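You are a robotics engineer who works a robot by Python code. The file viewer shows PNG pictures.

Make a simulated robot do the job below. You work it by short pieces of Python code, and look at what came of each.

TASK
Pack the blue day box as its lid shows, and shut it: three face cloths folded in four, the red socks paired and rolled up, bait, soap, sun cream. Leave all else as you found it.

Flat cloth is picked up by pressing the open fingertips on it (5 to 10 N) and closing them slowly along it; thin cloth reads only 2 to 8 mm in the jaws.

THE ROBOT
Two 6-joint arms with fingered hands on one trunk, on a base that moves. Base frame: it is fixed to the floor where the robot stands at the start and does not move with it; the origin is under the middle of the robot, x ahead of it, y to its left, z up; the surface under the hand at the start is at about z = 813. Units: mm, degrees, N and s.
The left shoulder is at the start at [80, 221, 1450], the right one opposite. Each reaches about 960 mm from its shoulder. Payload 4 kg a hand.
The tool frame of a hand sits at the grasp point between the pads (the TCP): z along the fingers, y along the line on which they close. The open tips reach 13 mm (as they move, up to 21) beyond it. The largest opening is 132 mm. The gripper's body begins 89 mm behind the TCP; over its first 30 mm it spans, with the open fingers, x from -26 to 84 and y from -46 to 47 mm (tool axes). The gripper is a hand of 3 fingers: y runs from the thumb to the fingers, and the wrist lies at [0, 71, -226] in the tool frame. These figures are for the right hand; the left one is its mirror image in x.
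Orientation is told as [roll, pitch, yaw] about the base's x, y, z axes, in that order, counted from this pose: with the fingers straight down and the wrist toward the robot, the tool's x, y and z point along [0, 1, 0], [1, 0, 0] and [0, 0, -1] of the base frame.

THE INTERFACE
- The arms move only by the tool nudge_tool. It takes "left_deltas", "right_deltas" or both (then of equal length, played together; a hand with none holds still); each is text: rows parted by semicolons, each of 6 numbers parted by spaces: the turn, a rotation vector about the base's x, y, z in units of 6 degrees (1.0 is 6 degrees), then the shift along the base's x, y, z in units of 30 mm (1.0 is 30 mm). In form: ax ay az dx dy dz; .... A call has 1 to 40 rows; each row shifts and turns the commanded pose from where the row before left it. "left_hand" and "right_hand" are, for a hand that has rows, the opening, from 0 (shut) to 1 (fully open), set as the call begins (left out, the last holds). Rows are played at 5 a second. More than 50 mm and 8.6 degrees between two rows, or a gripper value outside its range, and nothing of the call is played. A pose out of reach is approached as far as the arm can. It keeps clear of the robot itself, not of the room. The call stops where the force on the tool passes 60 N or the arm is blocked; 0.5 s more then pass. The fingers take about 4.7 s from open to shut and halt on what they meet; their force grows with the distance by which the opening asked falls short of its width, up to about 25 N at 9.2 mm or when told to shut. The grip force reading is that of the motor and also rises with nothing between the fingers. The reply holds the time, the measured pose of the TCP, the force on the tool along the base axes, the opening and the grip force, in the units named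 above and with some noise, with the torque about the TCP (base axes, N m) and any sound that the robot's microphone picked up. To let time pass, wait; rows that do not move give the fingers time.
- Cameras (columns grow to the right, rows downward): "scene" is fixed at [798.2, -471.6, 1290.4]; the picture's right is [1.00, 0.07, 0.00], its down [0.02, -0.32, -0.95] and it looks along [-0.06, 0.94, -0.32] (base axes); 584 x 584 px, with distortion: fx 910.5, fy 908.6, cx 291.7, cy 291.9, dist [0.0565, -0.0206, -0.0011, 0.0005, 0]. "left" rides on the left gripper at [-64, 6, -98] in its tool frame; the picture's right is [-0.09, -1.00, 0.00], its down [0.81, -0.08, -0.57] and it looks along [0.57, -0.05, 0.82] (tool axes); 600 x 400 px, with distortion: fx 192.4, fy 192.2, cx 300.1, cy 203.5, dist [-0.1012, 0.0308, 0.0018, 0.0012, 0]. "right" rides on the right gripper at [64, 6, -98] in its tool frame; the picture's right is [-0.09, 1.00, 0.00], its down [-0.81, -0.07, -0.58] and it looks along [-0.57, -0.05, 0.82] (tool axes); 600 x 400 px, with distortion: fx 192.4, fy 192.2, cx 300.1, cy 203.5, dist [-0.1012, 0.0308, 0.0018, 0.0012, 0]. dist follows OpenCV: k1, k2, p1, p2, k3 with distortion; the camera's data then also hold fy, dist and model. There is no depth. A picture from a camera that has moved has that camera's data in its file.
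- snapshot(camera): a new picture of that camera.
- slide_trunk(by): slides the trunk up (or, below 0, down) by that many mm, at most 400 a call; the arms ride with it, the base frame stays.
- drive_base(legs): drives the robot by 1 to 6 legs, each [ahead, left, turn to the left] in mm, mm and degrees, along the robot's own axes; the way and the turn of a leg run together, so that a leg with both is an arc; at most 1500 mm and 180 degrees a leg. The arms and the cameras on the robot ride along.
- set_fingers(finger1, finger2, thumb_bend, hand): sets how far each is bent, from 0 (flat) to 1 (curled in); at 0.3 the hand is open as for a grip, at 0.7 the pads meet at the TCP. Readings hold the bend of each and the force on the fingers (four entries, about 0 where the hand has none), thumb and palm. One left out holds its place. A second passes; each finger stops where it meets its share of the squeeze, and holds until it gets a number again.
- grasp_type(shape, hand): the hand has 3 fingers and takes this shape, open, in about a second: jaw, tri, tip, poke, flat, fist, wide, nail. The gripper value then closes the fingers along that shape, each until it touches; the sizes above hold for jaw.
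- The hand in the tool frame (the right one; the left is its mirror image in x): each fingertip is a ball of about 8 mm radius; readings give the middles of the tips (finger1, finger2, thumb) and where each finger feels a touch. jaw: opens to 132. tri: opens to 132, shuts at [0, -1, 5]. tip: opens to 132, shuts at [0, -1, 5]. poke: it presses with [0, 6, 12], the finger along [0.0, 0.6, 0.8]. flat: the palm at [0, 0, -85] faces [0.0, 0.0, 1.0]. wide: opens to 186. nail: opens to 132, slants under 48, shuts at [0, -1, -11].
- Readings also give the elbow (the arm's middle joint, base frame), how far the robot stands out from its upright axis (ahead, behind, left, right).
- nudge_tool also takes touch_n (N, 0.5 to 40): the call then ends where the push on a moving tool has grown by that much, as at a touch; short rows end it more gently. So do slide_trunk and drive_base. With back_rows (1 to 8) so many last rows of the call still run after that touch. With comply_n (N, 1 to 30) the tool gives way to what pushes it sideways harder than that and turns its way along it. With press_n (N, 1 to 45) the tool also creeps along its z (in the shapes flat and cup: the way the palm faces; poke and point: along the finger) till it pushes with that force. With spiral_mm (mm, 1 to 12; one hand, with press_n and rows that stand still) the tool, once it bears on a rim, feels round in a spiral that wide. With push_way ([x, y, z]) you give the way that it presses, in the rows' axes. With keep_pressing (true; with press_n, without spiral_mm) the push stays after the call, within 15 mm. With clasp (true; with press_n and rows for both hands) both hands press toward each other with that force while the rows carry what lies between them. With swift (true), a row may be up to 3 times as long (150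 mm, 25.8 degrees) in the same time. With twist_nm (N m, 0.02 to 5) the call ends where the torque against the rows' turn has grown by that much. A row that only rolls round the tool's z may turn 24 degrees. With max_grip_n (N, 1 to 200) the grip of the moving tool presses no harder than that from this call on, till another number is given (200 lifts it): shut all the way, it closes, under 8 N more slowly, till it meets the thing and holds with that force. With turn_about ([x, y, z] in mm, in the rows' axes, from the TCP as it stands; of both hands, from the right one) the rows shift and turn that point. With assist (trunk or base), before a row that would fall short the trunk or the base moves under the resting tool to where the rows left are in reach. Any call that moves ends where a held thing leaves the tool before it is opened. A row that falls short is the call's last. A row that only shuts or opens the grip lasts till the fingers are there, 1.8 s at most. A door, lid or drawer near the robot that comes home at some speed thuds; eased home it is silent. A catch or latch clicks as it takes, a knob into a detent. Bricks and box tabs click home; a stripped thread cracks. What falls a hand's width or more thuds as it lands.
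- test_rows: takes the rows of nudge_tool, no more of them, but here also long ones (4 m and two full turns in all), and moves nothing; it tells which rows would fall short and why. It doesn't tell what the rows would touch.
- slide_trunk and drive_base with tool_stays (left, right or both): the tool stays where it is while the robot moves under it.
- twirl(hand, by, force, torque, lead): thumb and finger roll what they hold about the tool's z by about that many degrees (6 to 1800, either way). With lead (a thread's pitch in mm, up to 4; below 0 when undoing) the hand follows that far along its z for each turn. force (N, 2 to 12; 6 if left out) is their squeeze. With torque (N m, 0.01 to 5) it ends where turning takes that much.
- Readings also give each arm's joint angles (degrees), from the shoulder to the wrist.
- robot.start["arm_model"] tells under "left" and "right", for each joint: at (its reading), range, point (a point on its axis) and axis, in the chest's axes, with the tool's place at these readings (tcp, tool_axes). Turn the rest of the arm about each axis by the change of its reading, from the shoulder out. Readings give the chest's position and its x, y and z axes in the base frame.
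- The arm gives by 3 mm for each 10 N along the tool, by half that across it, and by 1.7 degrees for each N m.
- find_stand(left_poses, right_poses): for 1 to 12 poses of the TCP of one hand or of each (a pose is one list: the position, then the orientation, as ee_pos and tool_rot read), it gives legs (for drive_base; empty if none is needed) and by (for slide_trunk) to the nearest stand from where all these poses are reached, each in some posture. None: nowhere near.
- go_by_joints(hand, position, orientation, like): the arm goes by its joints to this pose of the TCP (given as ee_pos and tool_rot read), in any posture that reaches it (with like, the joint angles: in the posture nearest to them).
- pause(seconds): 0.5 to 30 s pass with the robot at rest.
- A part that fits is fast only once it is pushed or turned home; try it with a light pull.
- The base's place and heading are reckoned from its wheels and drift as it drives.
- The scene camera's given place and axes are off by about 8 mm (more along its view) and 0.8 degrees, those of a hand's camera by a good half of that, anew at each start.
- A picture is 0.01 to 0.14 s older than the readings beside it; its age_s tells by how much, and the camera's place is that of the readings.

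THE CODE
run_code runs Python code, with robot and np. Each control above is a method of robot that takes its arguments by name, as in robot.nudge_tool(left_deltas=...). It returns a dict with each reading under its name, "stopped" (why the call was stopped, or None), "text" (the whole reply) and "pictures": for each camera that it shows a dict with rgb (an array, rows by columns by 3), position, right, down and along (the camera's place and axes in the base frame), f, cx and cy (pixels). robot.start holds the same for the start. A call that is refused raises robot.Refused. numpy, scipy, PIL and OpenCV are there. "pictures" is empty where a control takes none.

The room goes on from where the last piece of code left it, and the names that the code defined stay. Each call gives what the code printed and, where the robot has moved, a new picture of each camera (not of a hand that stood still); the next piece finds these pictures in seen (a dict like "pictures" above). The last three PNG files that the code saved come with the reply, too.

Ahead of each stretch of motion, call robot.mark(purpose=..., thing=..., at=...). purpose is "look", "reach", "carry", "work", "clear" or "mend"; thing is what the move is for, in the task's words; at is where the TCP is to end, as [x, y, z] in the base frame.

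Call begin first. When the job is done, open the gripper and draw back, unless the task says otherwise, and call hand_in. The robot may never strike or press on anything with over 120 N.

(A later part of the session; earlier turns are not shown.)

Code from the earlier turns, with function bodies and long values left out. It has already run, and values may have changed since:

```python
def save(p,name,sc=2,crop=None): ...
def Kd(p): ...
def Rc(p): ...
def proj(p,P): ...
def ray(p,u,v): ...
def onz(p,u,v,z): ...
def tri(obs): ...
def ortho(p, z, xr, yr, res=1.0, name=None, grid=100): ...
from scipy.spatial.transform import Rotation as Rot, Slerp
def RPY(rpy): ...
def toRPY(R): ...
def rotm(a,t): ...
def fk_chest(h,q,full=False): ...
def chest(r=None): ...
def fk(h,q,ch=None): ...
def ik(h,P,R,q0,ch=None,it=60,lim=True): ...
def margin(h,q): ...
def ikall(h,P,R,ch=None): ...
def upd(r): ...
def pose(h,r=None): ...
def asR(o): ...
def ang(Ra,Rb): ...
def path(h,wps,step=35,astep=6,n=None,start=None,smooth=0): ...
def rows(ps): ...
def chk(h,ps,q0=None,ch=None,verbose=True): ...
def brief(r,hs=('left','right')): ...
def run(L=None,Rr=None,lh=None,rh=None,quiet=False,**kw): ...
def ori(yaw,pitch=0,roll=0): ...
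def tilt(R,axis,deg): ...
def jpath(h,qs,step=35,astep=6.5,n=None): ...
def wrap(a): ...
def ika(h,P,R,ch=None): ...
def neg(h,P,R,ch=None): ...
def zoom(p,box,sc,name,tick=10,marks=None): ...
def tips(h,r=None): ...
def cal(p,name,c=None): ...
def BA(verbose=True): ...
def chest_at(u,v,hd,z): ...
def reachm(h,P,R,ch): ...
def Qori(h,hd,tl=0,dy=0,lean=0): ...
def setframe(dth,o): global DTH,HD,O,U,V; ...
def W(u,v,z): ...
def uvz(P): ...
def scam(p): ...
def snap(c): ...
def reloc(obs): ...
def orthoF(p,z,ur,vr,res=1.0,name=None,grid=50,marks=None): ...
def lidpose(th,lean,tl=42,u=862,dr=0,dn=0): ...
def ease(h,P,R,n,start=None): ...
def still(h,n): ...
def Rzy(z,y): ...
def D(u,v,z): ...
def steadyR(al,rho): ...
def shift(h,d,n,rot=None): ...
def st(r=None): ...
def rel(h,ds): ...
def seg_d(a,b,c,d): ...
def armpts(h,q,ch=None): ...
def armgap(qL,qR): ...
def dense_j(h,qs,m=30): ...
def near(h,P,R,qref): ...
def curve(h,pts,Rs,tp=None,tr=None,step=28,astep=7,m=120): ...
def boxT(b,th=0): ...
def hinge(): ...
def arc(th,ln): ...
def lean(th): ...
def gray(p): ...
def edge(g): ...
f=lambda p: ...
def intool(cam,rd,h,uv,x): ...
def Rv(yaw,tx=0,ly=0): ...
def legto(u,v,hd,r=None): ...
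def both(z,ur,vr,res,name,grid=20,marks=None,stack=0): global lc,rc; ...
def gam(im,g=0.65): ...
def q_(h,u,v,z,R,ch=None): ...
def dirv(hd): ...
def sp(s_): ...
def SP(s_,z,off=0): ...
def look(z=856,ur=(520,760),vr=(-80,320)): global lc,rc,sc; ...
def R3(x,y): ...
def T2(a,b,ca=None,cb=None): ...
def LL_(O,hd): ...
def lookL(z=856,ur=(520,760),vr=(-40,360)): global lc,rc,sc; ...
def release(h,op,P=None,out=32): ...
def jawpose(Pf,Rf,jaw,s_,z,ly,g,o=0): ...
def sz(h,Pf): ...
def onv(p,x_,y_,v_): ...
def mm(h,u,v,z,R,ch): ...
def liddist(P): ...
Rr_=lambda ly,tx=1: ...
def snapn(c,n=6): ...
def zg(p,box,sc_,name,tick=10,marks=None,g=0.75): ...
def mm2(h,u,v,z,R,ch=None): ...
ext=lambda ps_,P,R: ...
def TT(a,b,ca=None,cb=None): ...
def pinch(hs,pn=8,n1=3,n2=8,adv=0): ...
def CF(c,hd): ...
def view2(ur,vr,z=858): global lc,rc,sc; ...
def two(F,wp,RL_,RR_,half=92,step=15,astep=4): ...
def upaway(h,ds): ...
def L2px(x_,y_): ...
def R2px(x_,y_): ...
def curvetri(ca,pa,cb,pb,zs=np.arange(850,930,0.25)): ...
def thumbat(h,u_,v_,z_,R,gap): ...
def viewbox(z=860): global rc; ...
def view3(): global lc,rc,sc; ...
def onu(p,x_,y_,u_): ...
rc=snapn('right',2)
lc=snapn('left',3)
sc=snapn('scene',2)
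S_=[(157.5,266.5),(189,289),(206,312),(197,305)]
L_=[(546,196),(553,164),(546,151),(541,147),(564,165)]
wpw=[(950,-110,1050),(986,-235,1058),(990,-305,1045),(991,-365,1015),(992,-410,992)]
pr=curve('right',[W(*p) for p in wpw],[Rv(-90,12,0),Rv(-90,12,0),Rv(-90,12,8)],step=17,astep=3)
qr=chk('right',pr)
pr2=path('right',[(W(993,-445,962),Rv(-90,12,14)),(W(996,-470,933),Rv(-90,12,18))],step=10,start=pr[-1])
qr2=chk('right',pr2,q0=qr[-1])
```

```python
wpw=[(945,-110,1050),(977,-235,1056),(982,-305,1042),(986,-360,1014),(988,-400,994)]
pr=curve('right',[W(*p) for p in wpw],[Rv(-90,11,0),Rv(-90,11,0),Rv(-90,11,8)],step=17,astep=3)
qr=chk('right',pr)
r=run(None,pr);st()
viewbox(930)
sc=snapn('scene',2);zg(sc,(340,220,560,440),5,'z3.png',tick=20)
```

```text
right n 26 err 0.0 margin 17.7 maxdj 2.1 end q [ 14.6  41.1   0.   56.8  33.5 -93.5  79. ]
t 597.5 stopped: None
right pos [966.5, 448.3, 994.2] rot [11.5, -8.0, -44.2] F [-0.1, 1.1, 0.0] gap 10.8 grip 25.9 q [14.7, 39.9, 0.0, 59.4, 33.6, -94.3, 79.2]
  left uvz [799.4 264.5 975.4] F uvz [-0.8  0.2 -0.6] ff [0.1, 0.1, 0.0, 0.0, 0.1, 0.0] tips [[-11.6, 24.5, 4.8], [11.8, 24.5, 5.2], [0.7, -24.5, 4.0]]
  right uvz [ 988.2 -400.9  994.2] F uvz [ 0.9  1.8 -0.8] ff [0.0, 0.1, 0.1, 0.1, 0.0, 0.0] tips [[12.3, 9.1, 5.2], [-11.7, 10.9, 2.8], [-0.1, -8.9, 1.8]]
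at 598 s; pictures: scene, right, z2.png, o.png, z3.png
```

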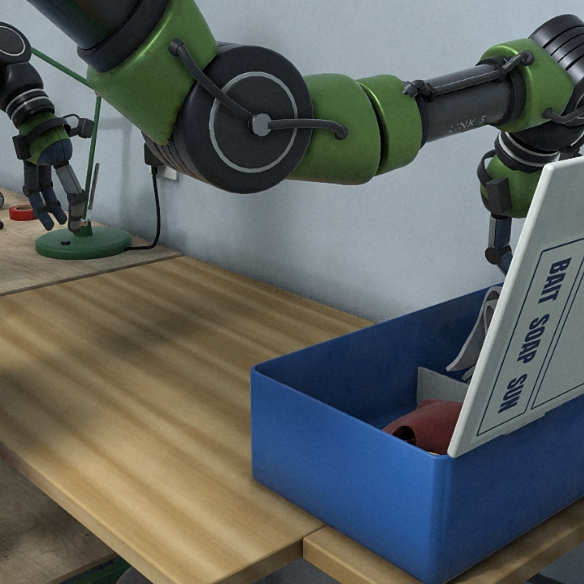

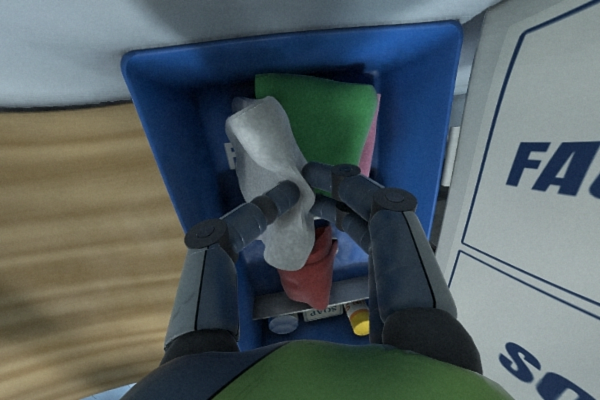

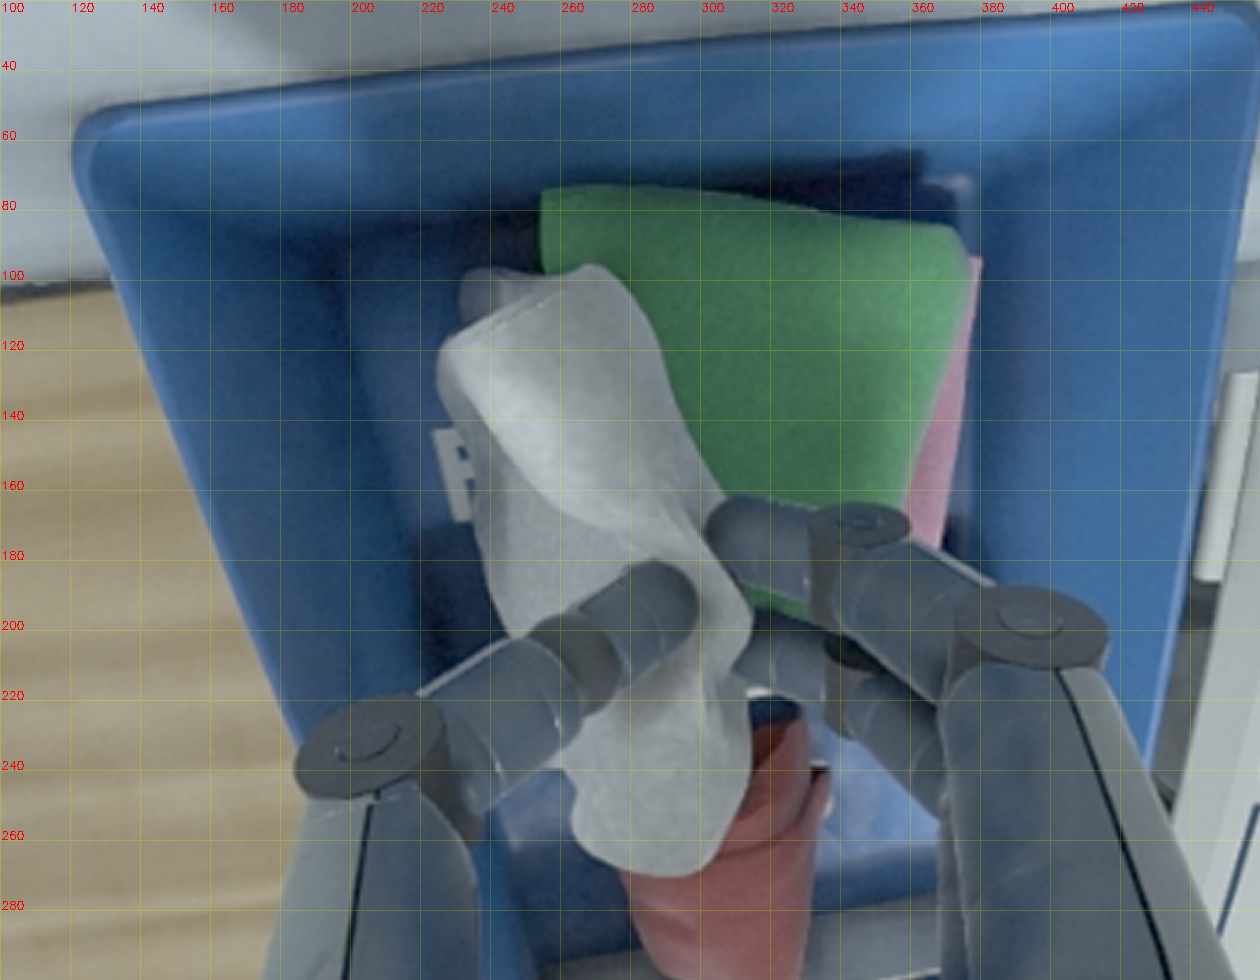

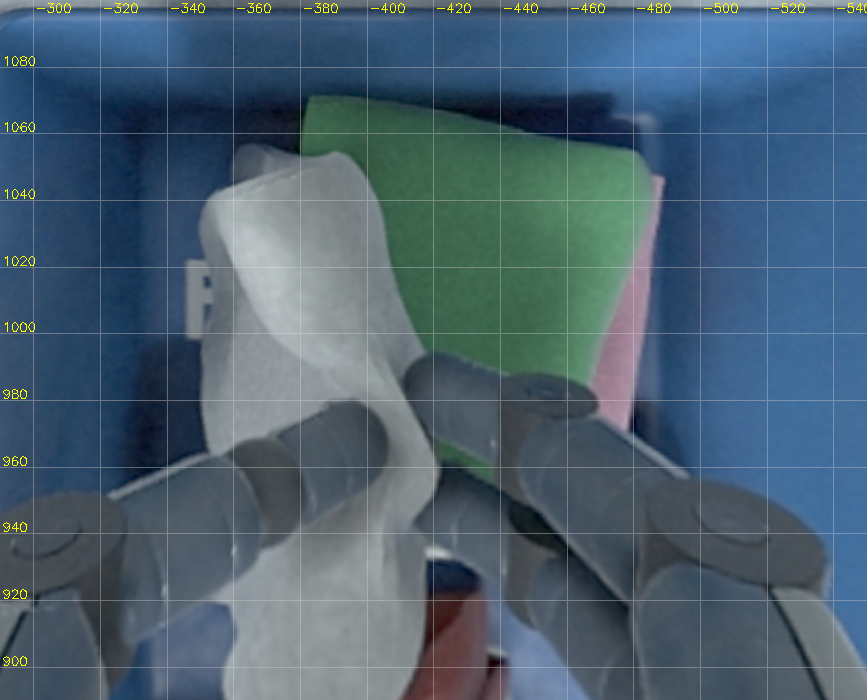

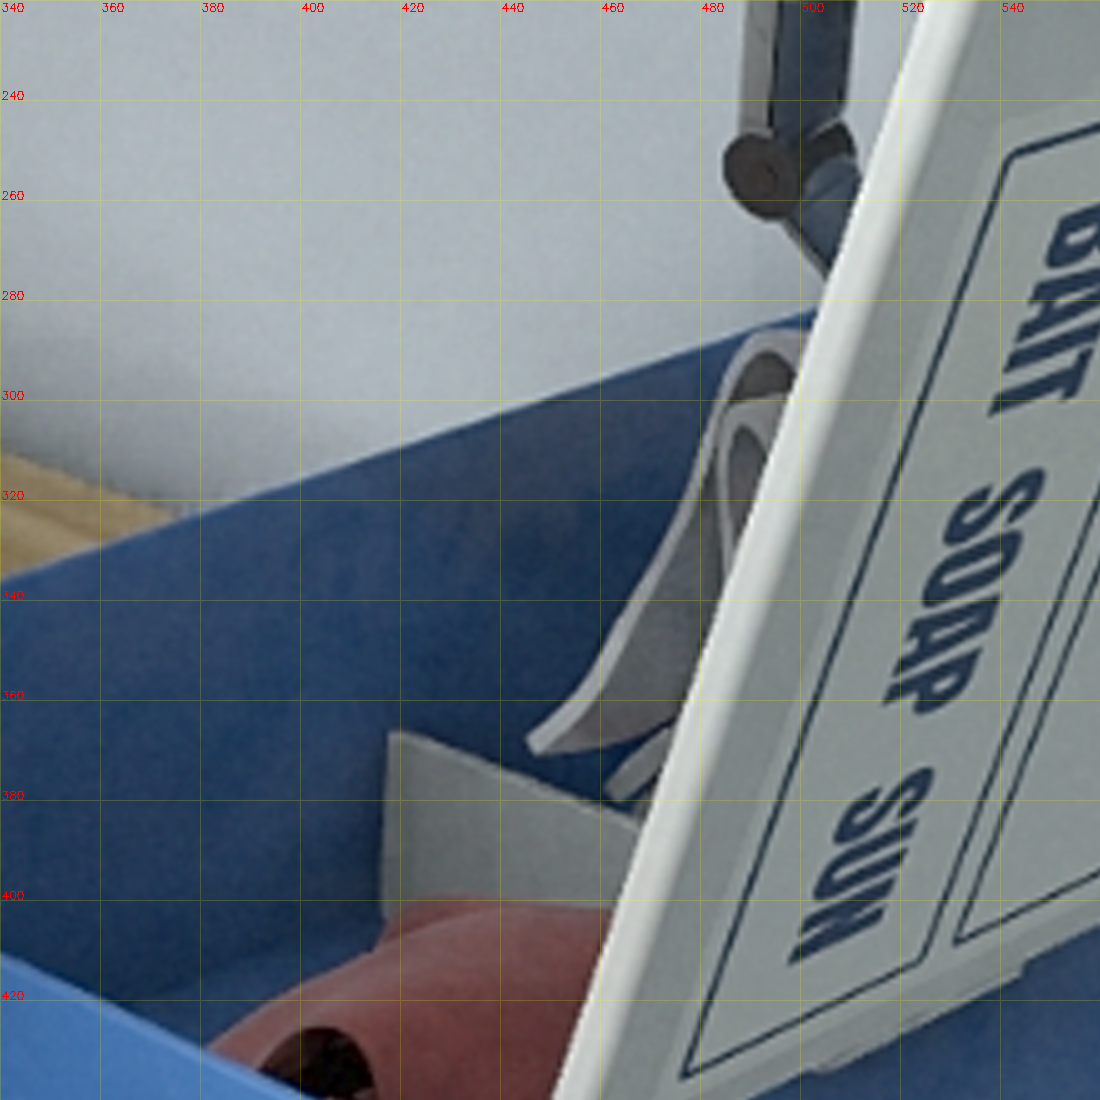

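```python
pr=curve('right',[W(996,-428,970),W(999,-449,948),W(1000,-464,930)],[Rv(-90,11,18)],step=9,astep=2)
qr=chk('right',pr);print([round(liddist(armpts('right',q)['wr'])) for q in qr])
r=run(None,pr);st()
viewbox(912)
```

```text
right n 11 err 0.0 margin 21.6 maxdj 2.5 end q [ 16.3  47.1   0.   35.7  24.4 -78.3  70.8]
[152, 148, 144, 141, 137, 134, 130, 127, 124, 120, 117, 114]
t 600.9 stopped: None
right pos [1021.1, 414.6, 929.9] rot [11.5, -17.4, -46.3] F [-0.6, 2.3, 0.9] gap 10.8 grip 25.2 q [16.6, 45.6, 0.0, 38.7, 24.7, -79.8, 71.1]
  left uvz [799.2 264.5 975.5] F uvz [-0.9 -0.2 -0.7] ff [0.0, 0.1, 0.0, 0.0, 0.1, 0.0] tips [[-11.6, 24.5, 4.8], [11.8, 24.5, 5.2], [0.7, -24.5, 4.0]]
  right uvz [1000.5 -463.8  929.9] F uvz [1.5 3.  0.1] ff [0.0, 0.0, 0.0, 0.0, 0.0, 0.0] tips [[12.3, 9.1, 5.2], [-11.7, 10.9, 2.8], [0.0, -9.4, 0.9]]
at 601 s; pictures: scene, right, z2.png, o.png
```

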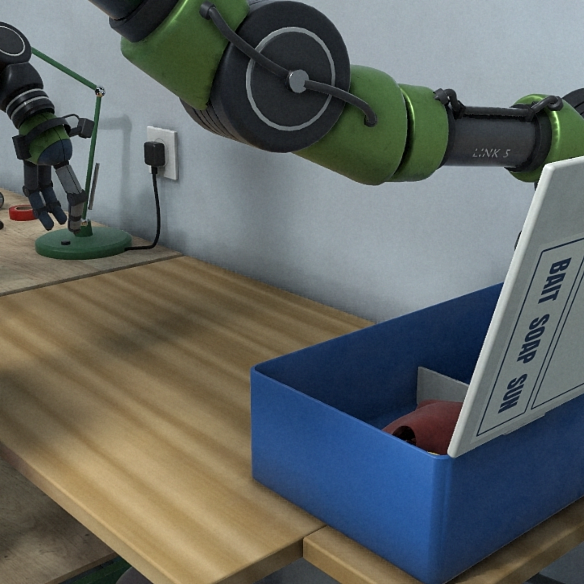

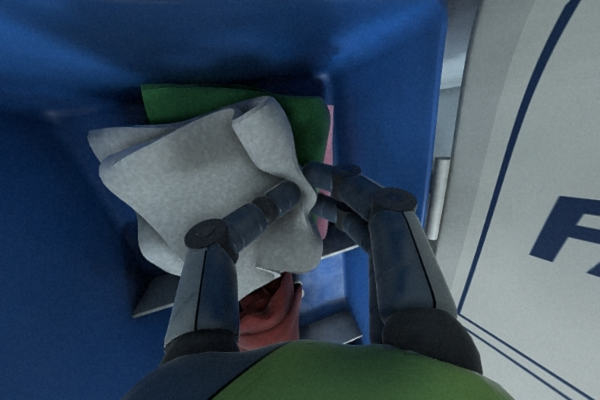

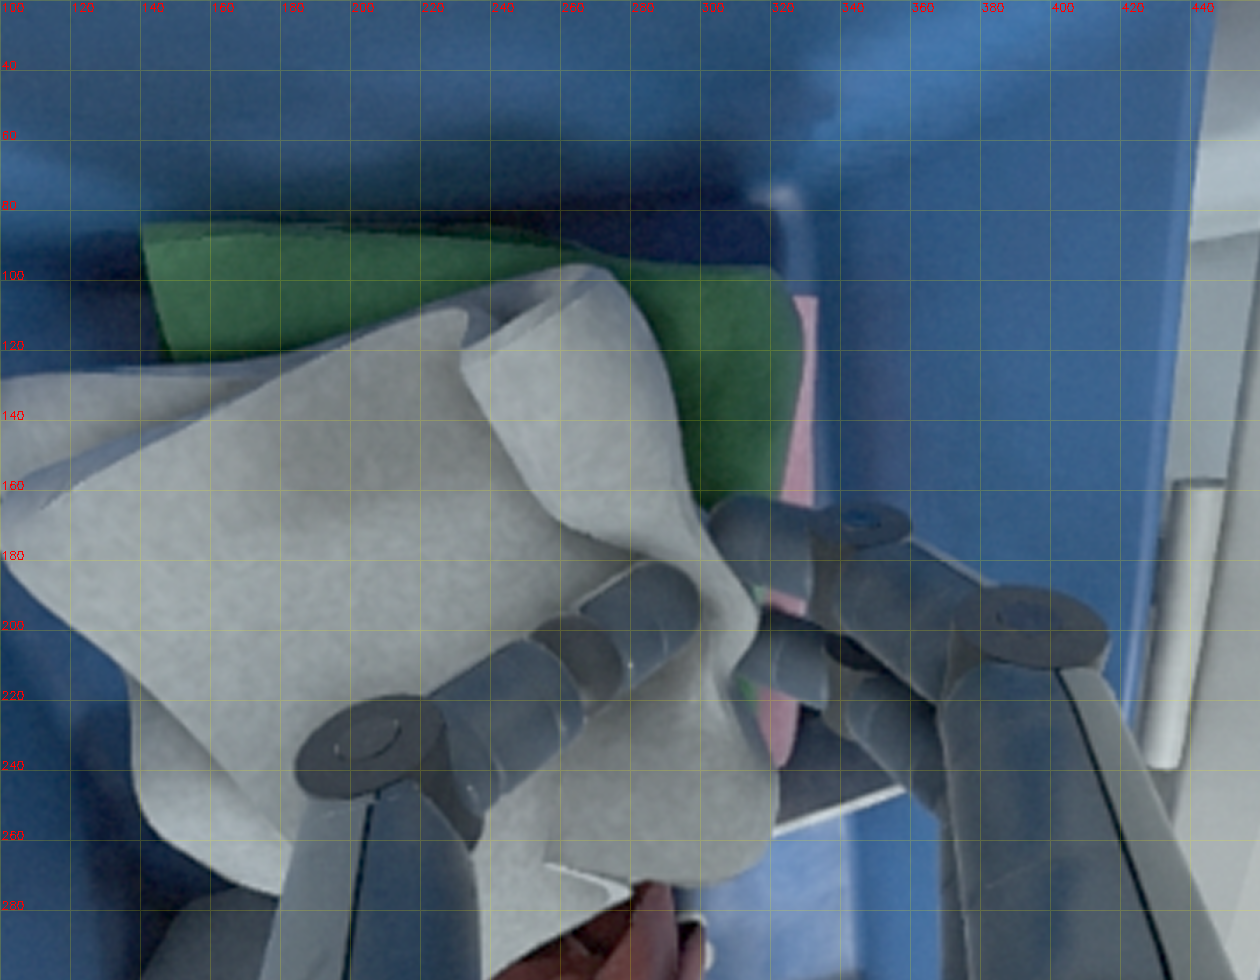

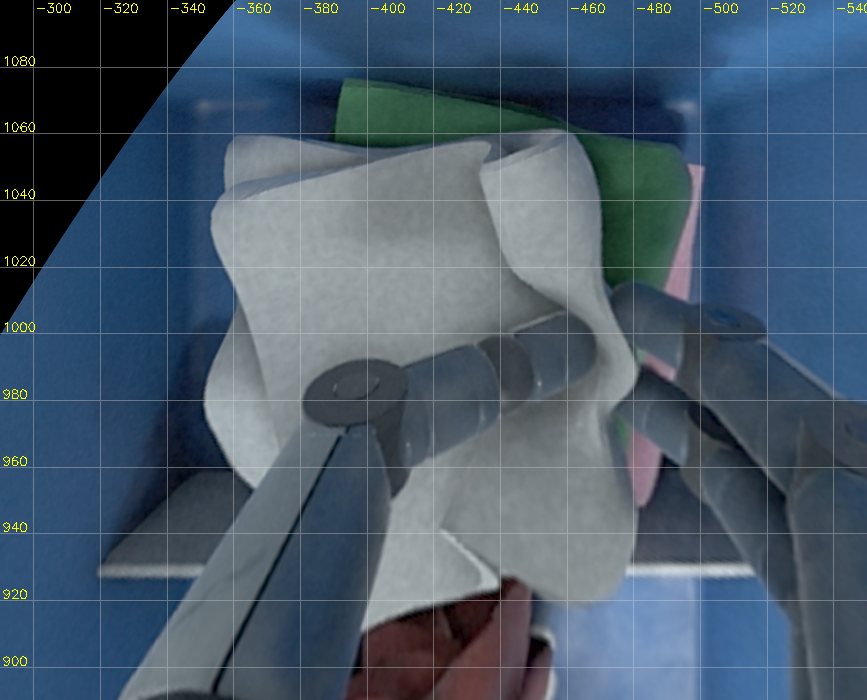

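```python
robot.mark(purpose='clear',thing='white face cloth',at=W(985,-440,995).round().tolist())
P,R=pose('right')
ds=[(0,-2,0),(0,-5,1),(0,-7,4),(0,-7,12),(-1,-4,26),(-4,4,42),(-9,15,56),(-15,28,66)]
Rs=Slerp([0,1],Rot.from_matrix([R,Rv(-90,11,6)]))
ps=[(P,R)]+[(P+D(*d),Rs(t).as_matrix()) for d,t in zip(ds,[0,0,0,0,0.15,0.4,0.7,1])]
qr=chk('right',ps);print([round(liddist(armpts('right',q)['wr'])) for q in qr])
r=run(None,ps,rh=0.22);st()
viewbox(915)
sc=snapn('scene',2);zg(sc,(340,220,560,440),5,'z3.png',tick=20)
```

```text
right n 8 err 0.0 margin 19.9 maxdj 4.5 end q [ 18.5  42.8   0.   53.8  35.6 -95.1  75.2]
[113, 111, 109, 107, 109, 109, 109, 109, 110]
t 603.9 stopped: None
right pos [990.0, 422.4, 996.4] rot [11.0, -6.1, -44.1] F [0.8, 0.3, 0.2] gap 30.5 grip 0.1 q [18.6, 41.7, 0.0, 56.4, 35.6, -96.0, 76.0]
  left uvz [799.4 264.2 975.6] F uvz [-0.8  0.  -0.8] ff [0.0, 0.1, 0.0, 0.0, 0.0, 0.1] tips [[-11.6, 24.5, 4.8], [11.8, 24.5, 5.2], [0.7, -24.5, 4.0]]
  right uvz [ 985.1 -435.7  996.4] F uvz [ 0.9  0.6 -0.6] ff [0.1, 0.0, 0.1, 0.1, 0.0, 0.0] tips [[11.6, 22.9, 5.4], [-12.7, 22.7, 4.3], [0.5, -23.8, 4.0]]
at 604 s; pictures: scene, right, z2.png, o.png, z3.png
```

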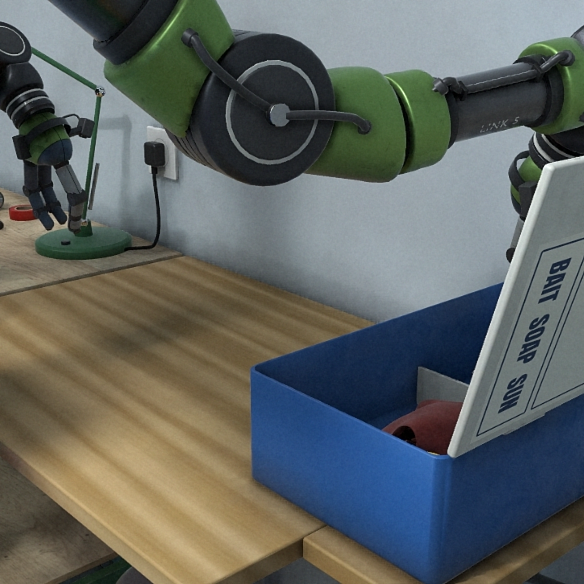

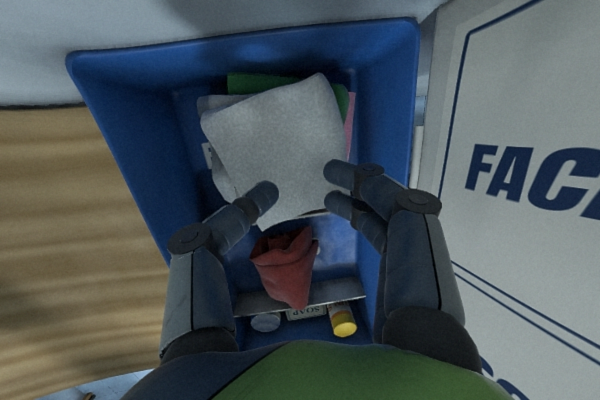

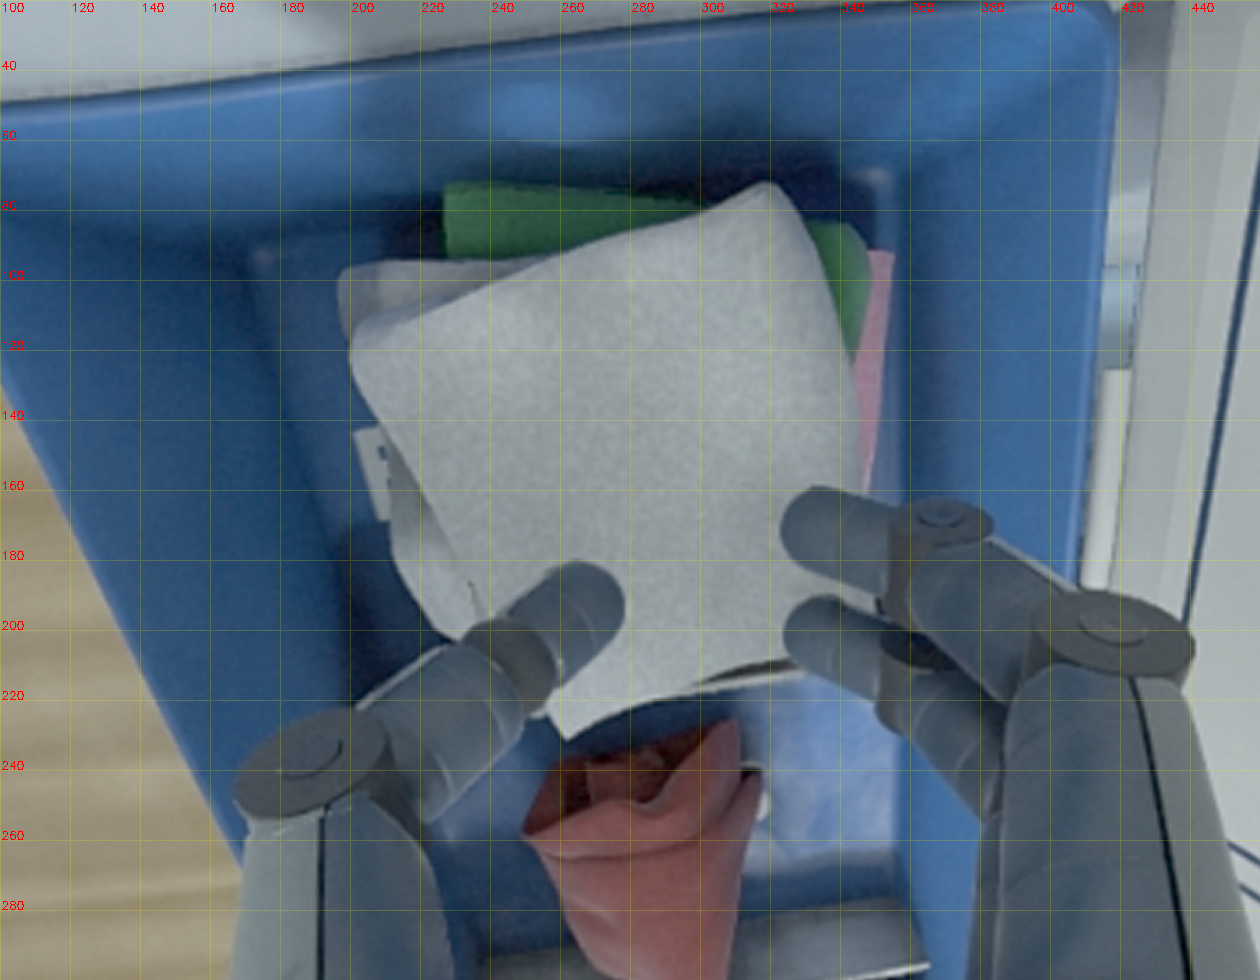

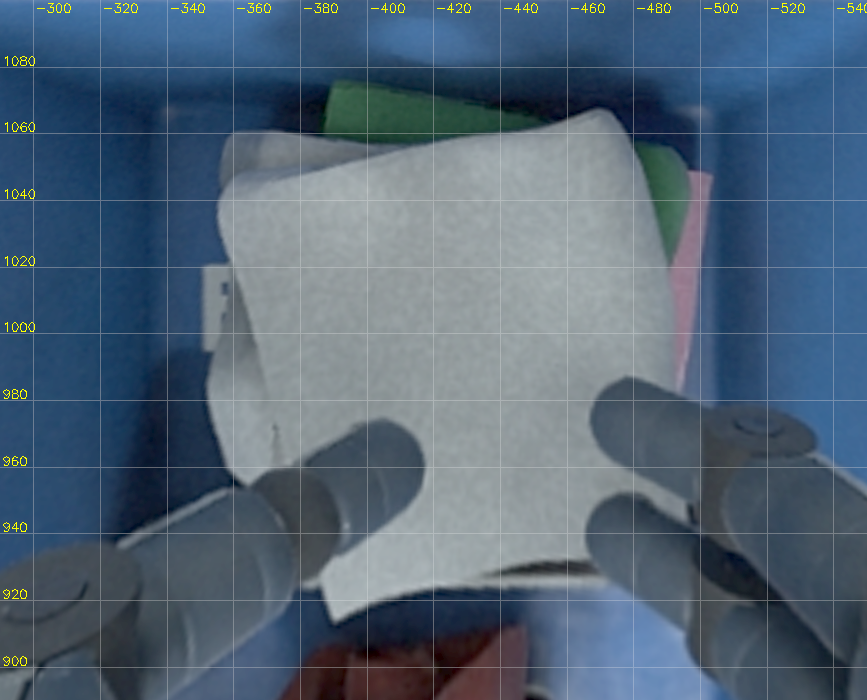

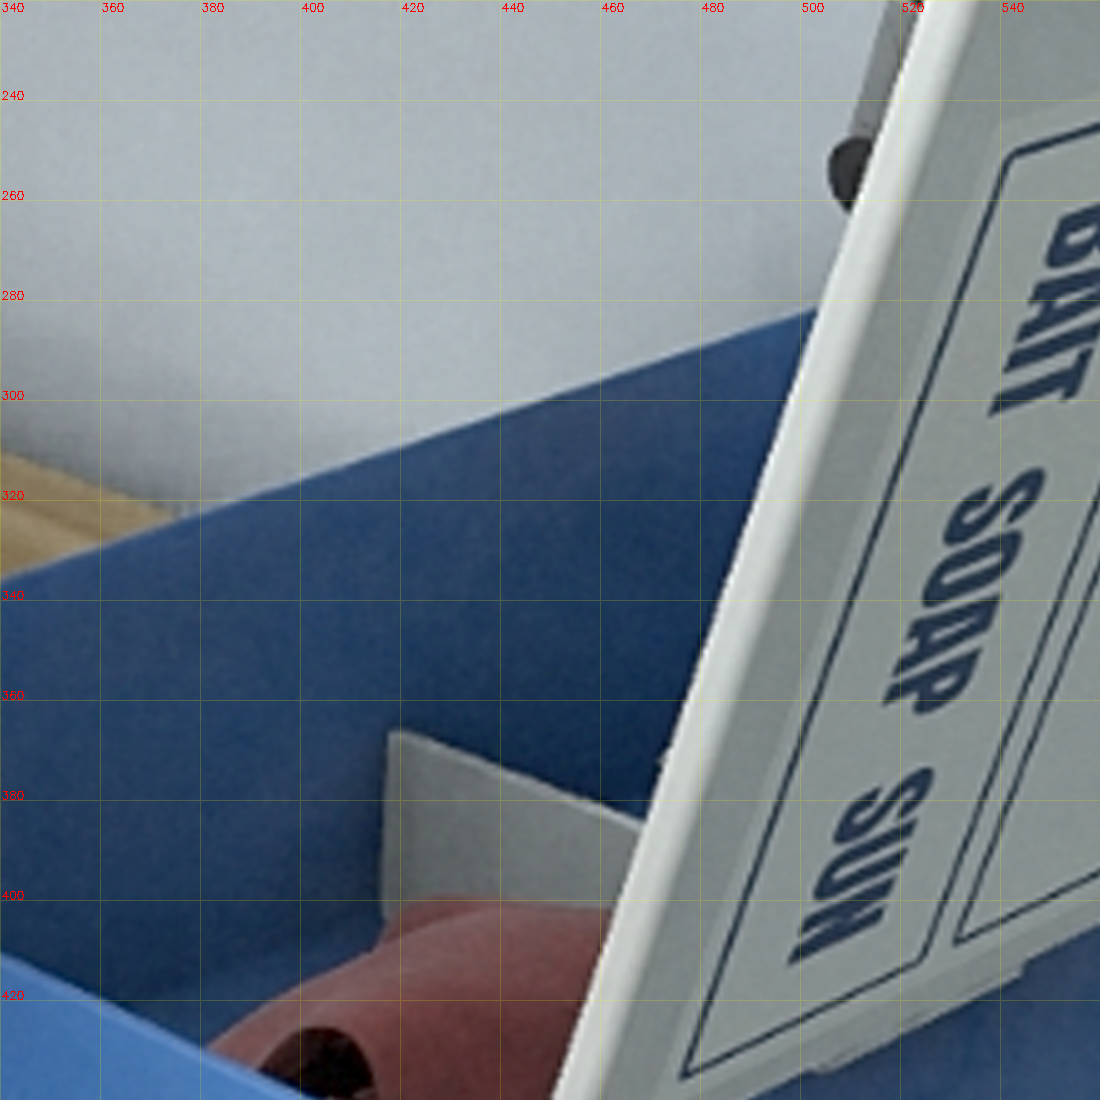

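```python
robot.mark(purpose='mend',thing='white face cloth',at=W(932,-405,912).round().tolist())
pr=curve('right',[W(950,-418,975),W(931,-408,948)],[Rv(-90,4,0)],step=11,astep=2)
qr=chk('right',pr)
r=run(None,pr,rh=0.12);st()
rc0=rc
viewbox(905)
```

```text
right n 8 err 0.0 margin 15.8 maxdj 2.2 end q [ 18.8  37.3   0.   55.4  39.9 -98.9  77.3]
t 606.0 stopped: None
right pos [932.6, 401.9, 948.3] rot [4.1, -0.1, -42.8] F [0.1, 0.0, -0.5] gap 14.5 grip 0.0 q [18.9, 36.3, 0.0, 57.6, 40.0, -99.7, 77.9]
  left uvz [799.4 264.3 975.5] F uvz [-0.8  0.2 -0.7] ff [0.0, 0.0, 0.0, 0.0, 0.1, 0.1] tips [[-11.6, 24.5, 4.8], [11.8, 24.5, 5.2], [0.7, -24.5, 4.0]]
  right uvz [ 931.1 -407.5  948.3] F uvz [ 0.2  0.9 -1.3] ff [0.1, 0.0, 0.0, 0.1, 0.1, 0.0] tips [[11.6, 16.7, 5.6], [-12.4, 15.9, 5.4], [-0.1, -16.9, 3.9]]
at 606 s; pictures: scene, right, z2.png, o.png
```

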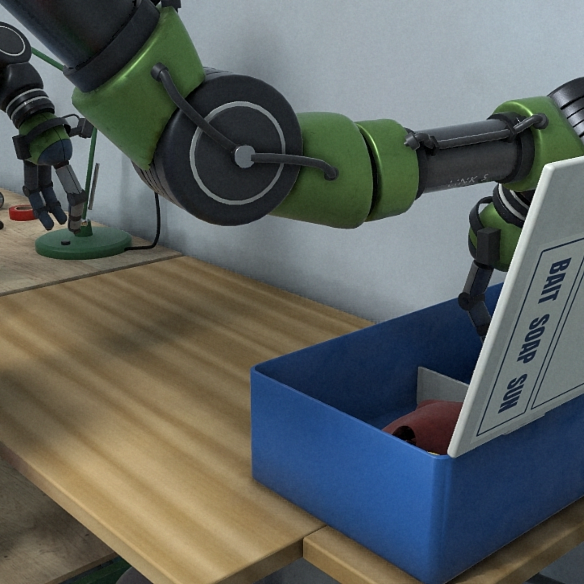

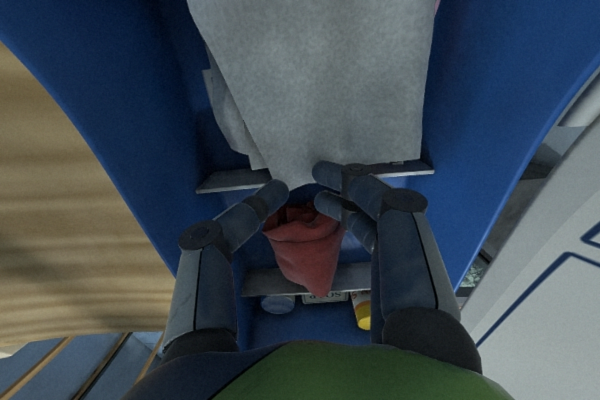

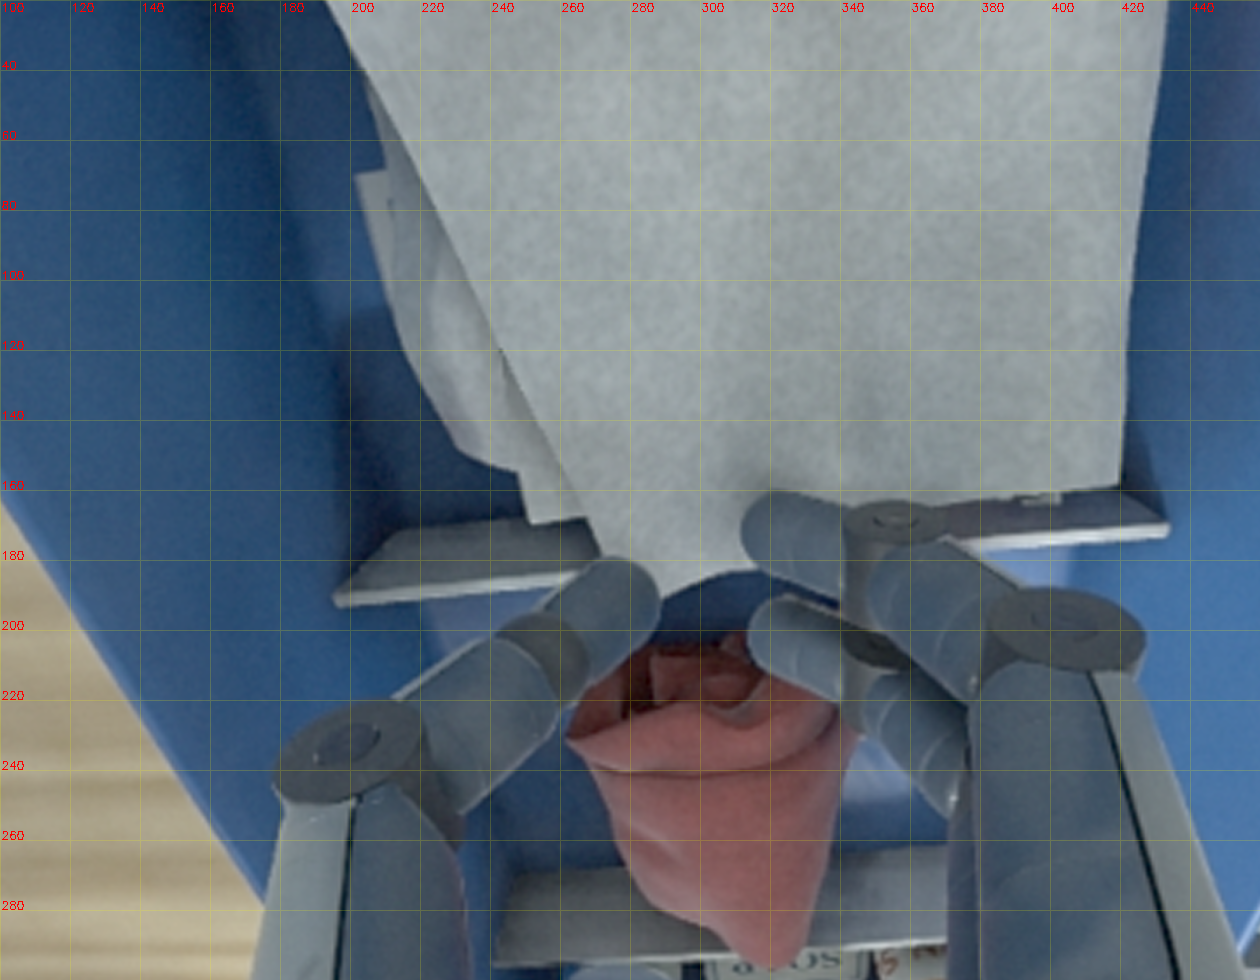

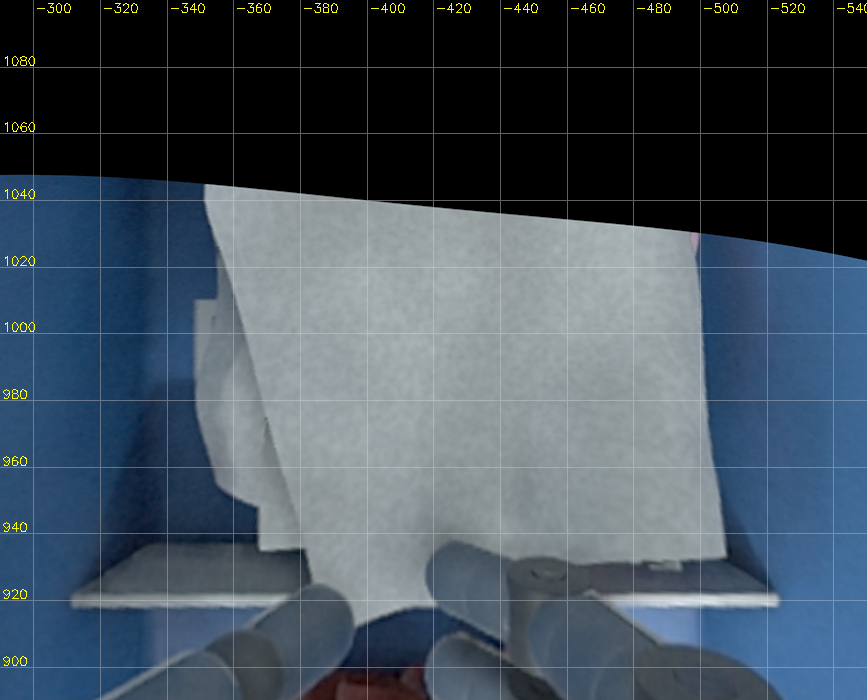

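```python
zg(rc0,(190,130,330,250),8,'z1.png',tick=10,g=0.6)
rc=snapn('right',8);zg(rc,(190,60,350,210),7,'z2.png',tick=10,g=0.6)
for nm,a,b in [('top-inner',(251,225),(251.5,169.5)),('under',(226,199),(232,149)),('top-outer',(262,231),(285,194)),('junction',(234,186),(243,120))]:
    print(nm,T2(a,b,rc0,rc))
```

```text
top-inner (array([ 972.3, -401.3, 1005.8]), [2.4, 2.4])
under (array([ 950.7, -350.6,  890.1]), [0.5, 0.5])
top-outer (array([ 934.7, -398.7,  951.2]), [0.9, 0.9])
junction (array([ 977. , -376.7,  929. ]), [0.1, 0.1])
at 606 s; pictures: z1.png, z2.png
```

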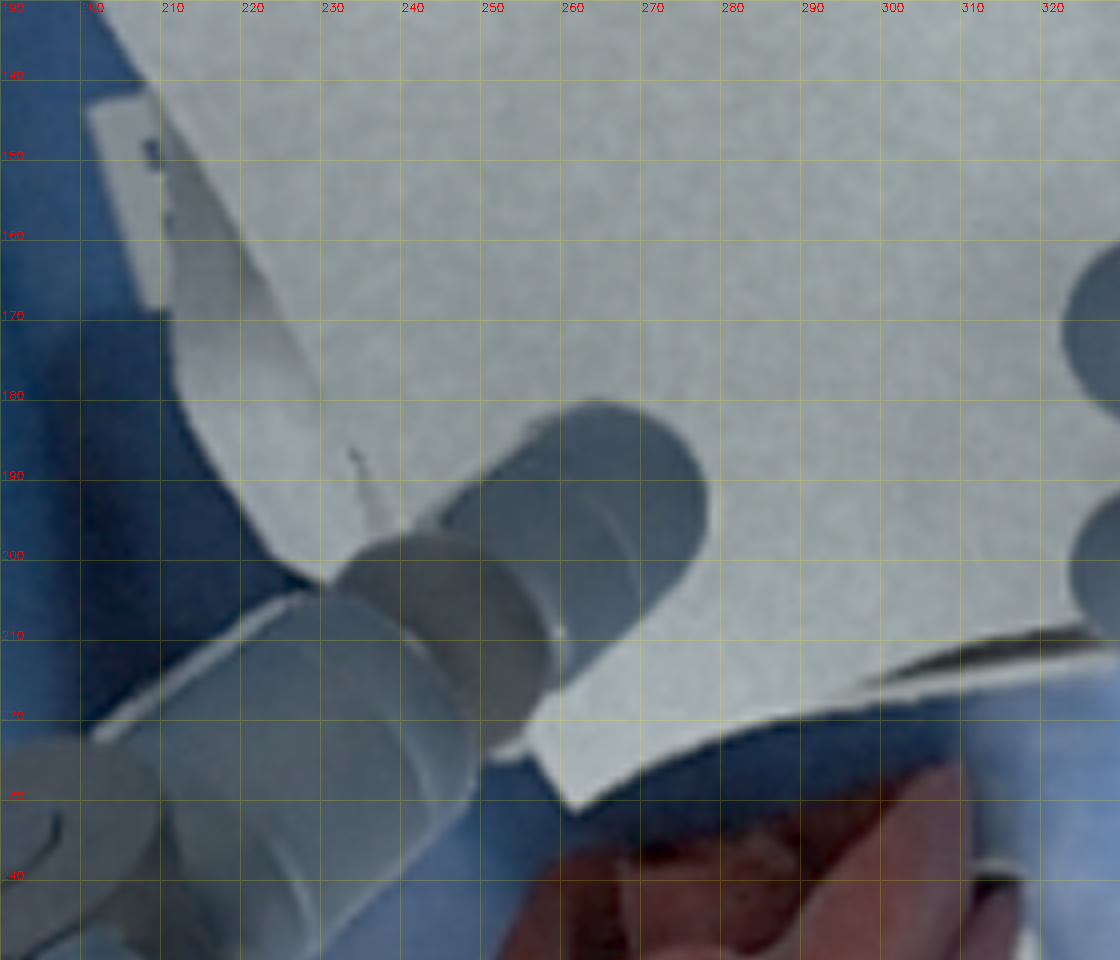

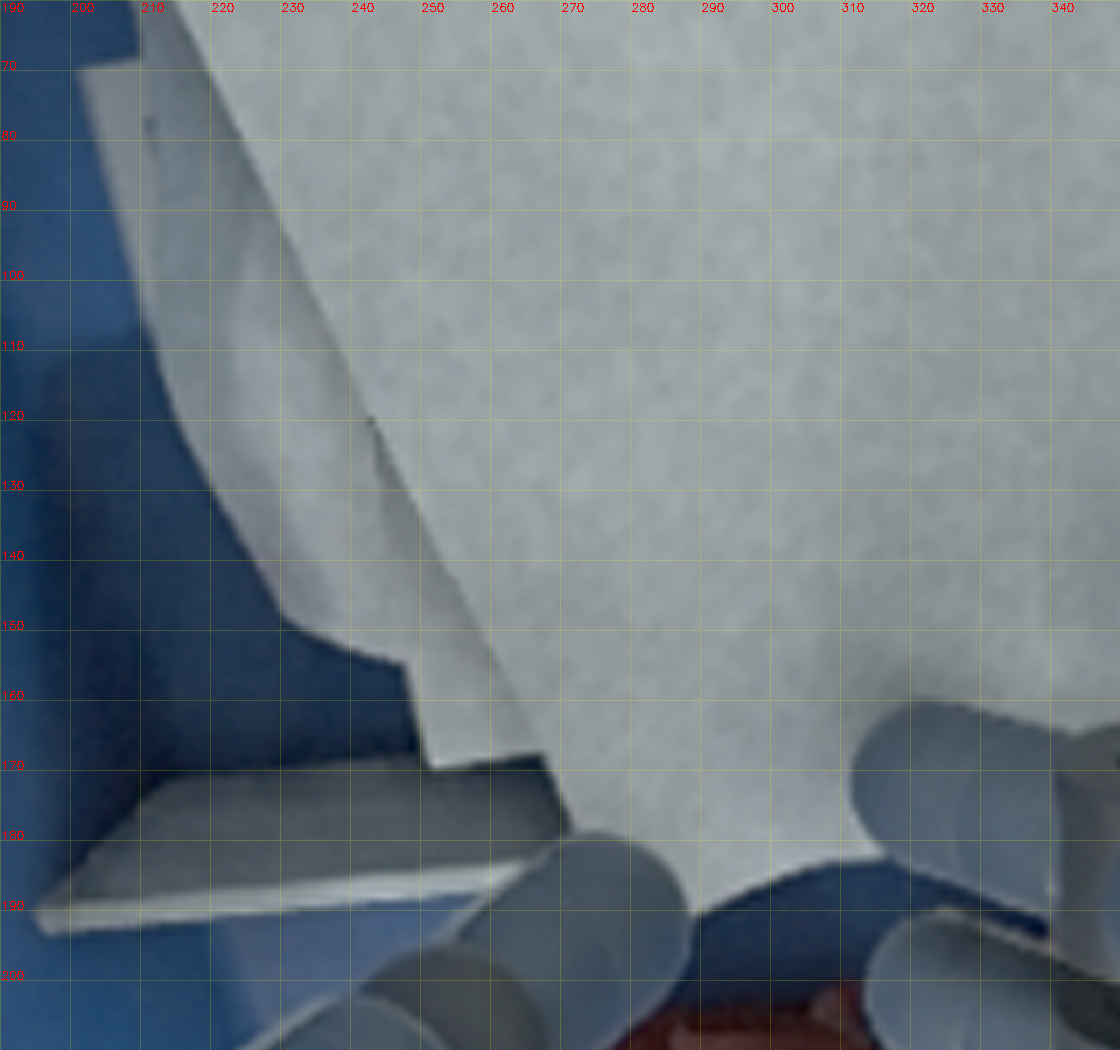

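```python
def xfer(pa,pb,px,z):
    X=onz(pa,*px,z);return uvz(X).round(0)[:2].tolist(),proj(pb,X)[0].round(1).tolist()
for px in [(262,231),(270,226),(280,221.5),(297,216),(310,211),(256,222),(234,186)]:
    print(px,[(z,)+xfer(rc0,rc,px,z) for z in (900,915,930)])
print(uvz(rc0['position']),uvz(rc['position']))
```

```text
(262, 231) [(900, [905.0, -387.0], [280.4, 195.9]), (915, [914.0, -391.0], [280.9, 195.1]), (930, [923.0, -394.0], [281.6, 194.0])]
(270, 226) [(900, [911.0, -399.0], [291.7, 189.6]), (915, [919.0, -401.0], [292.6, 188.6]), (930, [928.0, -403.0], [293.7, 187.2])]
(280, 221.5) [(900, [915.0, -412.0], [306.0, 184.1]), (915, [923.0, -413.0], [307.3, 182.9]), (930, [931.0, -415.0], [309.0, 181.3])]
(297, 216) [(900, [919.0, -434.0], [330.4, 177.8]), (915, [927.0, -434.0], [332.5, 176.3]), (930, [935.0, -433.0], [335.2, 174.4])]
(310, 211) [(900, [923.0, -450.0], [349.4, 171.8]), (915, [931.0, -449.0], [352.2, 170.1]), (930, [939.0, -448.0], [355.6, 168.0])]
(256, 222) [(900, [919.0, -383.0], [272.9, 182.8]), (915, [927.0, -386.0], [273.2, 181.5]), (930, [935.0, -390.0], [273.6, 179.8])]
(234, 186) [(900, [968.0, -368.0], [244.1, 127.5]), (915, [973.0, -372.0], [243.4, 124.1]), (930, [977.0, -377.0], [242.6, 119.7])]
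[1030.1 -431.3 1110.2] [ 989.4 -414.1 1055.6]
at 606 s; pictures: none, as the robot has not moved
```

```python
pr=curve('right',[W(935,-404,930),W(936,-403,909)],[Rv(-90,10,0)],step=7,astep=2)
qr=chk('right',pr)
r=run(None,pr);st()
viewbox(898)
```

```text
right n 6 err 0.0 margin 16.1 maxdj 1.9 end q [ 18.8  34.    0.   54.   40.9 -91.   70.5]
t 607.7 stopped: None
right pos [932.9, 407.9, 911.2] rot [9.8, -0.1, -42.7] F [0.4, 0.5, 3.7] gap 14.8 grip 0.1 q [19.0, 33.2, 0.0, 56.1, 40.8, -92.1, 71.1]
  left uvz [799.  264.5 975.5] F uvz [-1.   0.  -0.7] ff [0.0, 0.0, 0.1, 0.0, 0.0, 0.0] tips [[-11.6, 24.5, 4.8], [11.8, 24.5, 5.2], [0.7, -24.5, 4.0]]
  right uvz [ 935.7 -403.6  911.2] F uvz [0.8 1.  2.9] ff [0.0, 2.4, 0.0, 0.0, 0.1, 0.0] tips [[11.7, 15.1, 4.3], [-12.4, 15.9, 5.4], [-0.1, -16.9, 3.9]]
at 608 s; pictures: scene, right, z2.png, o.png
```

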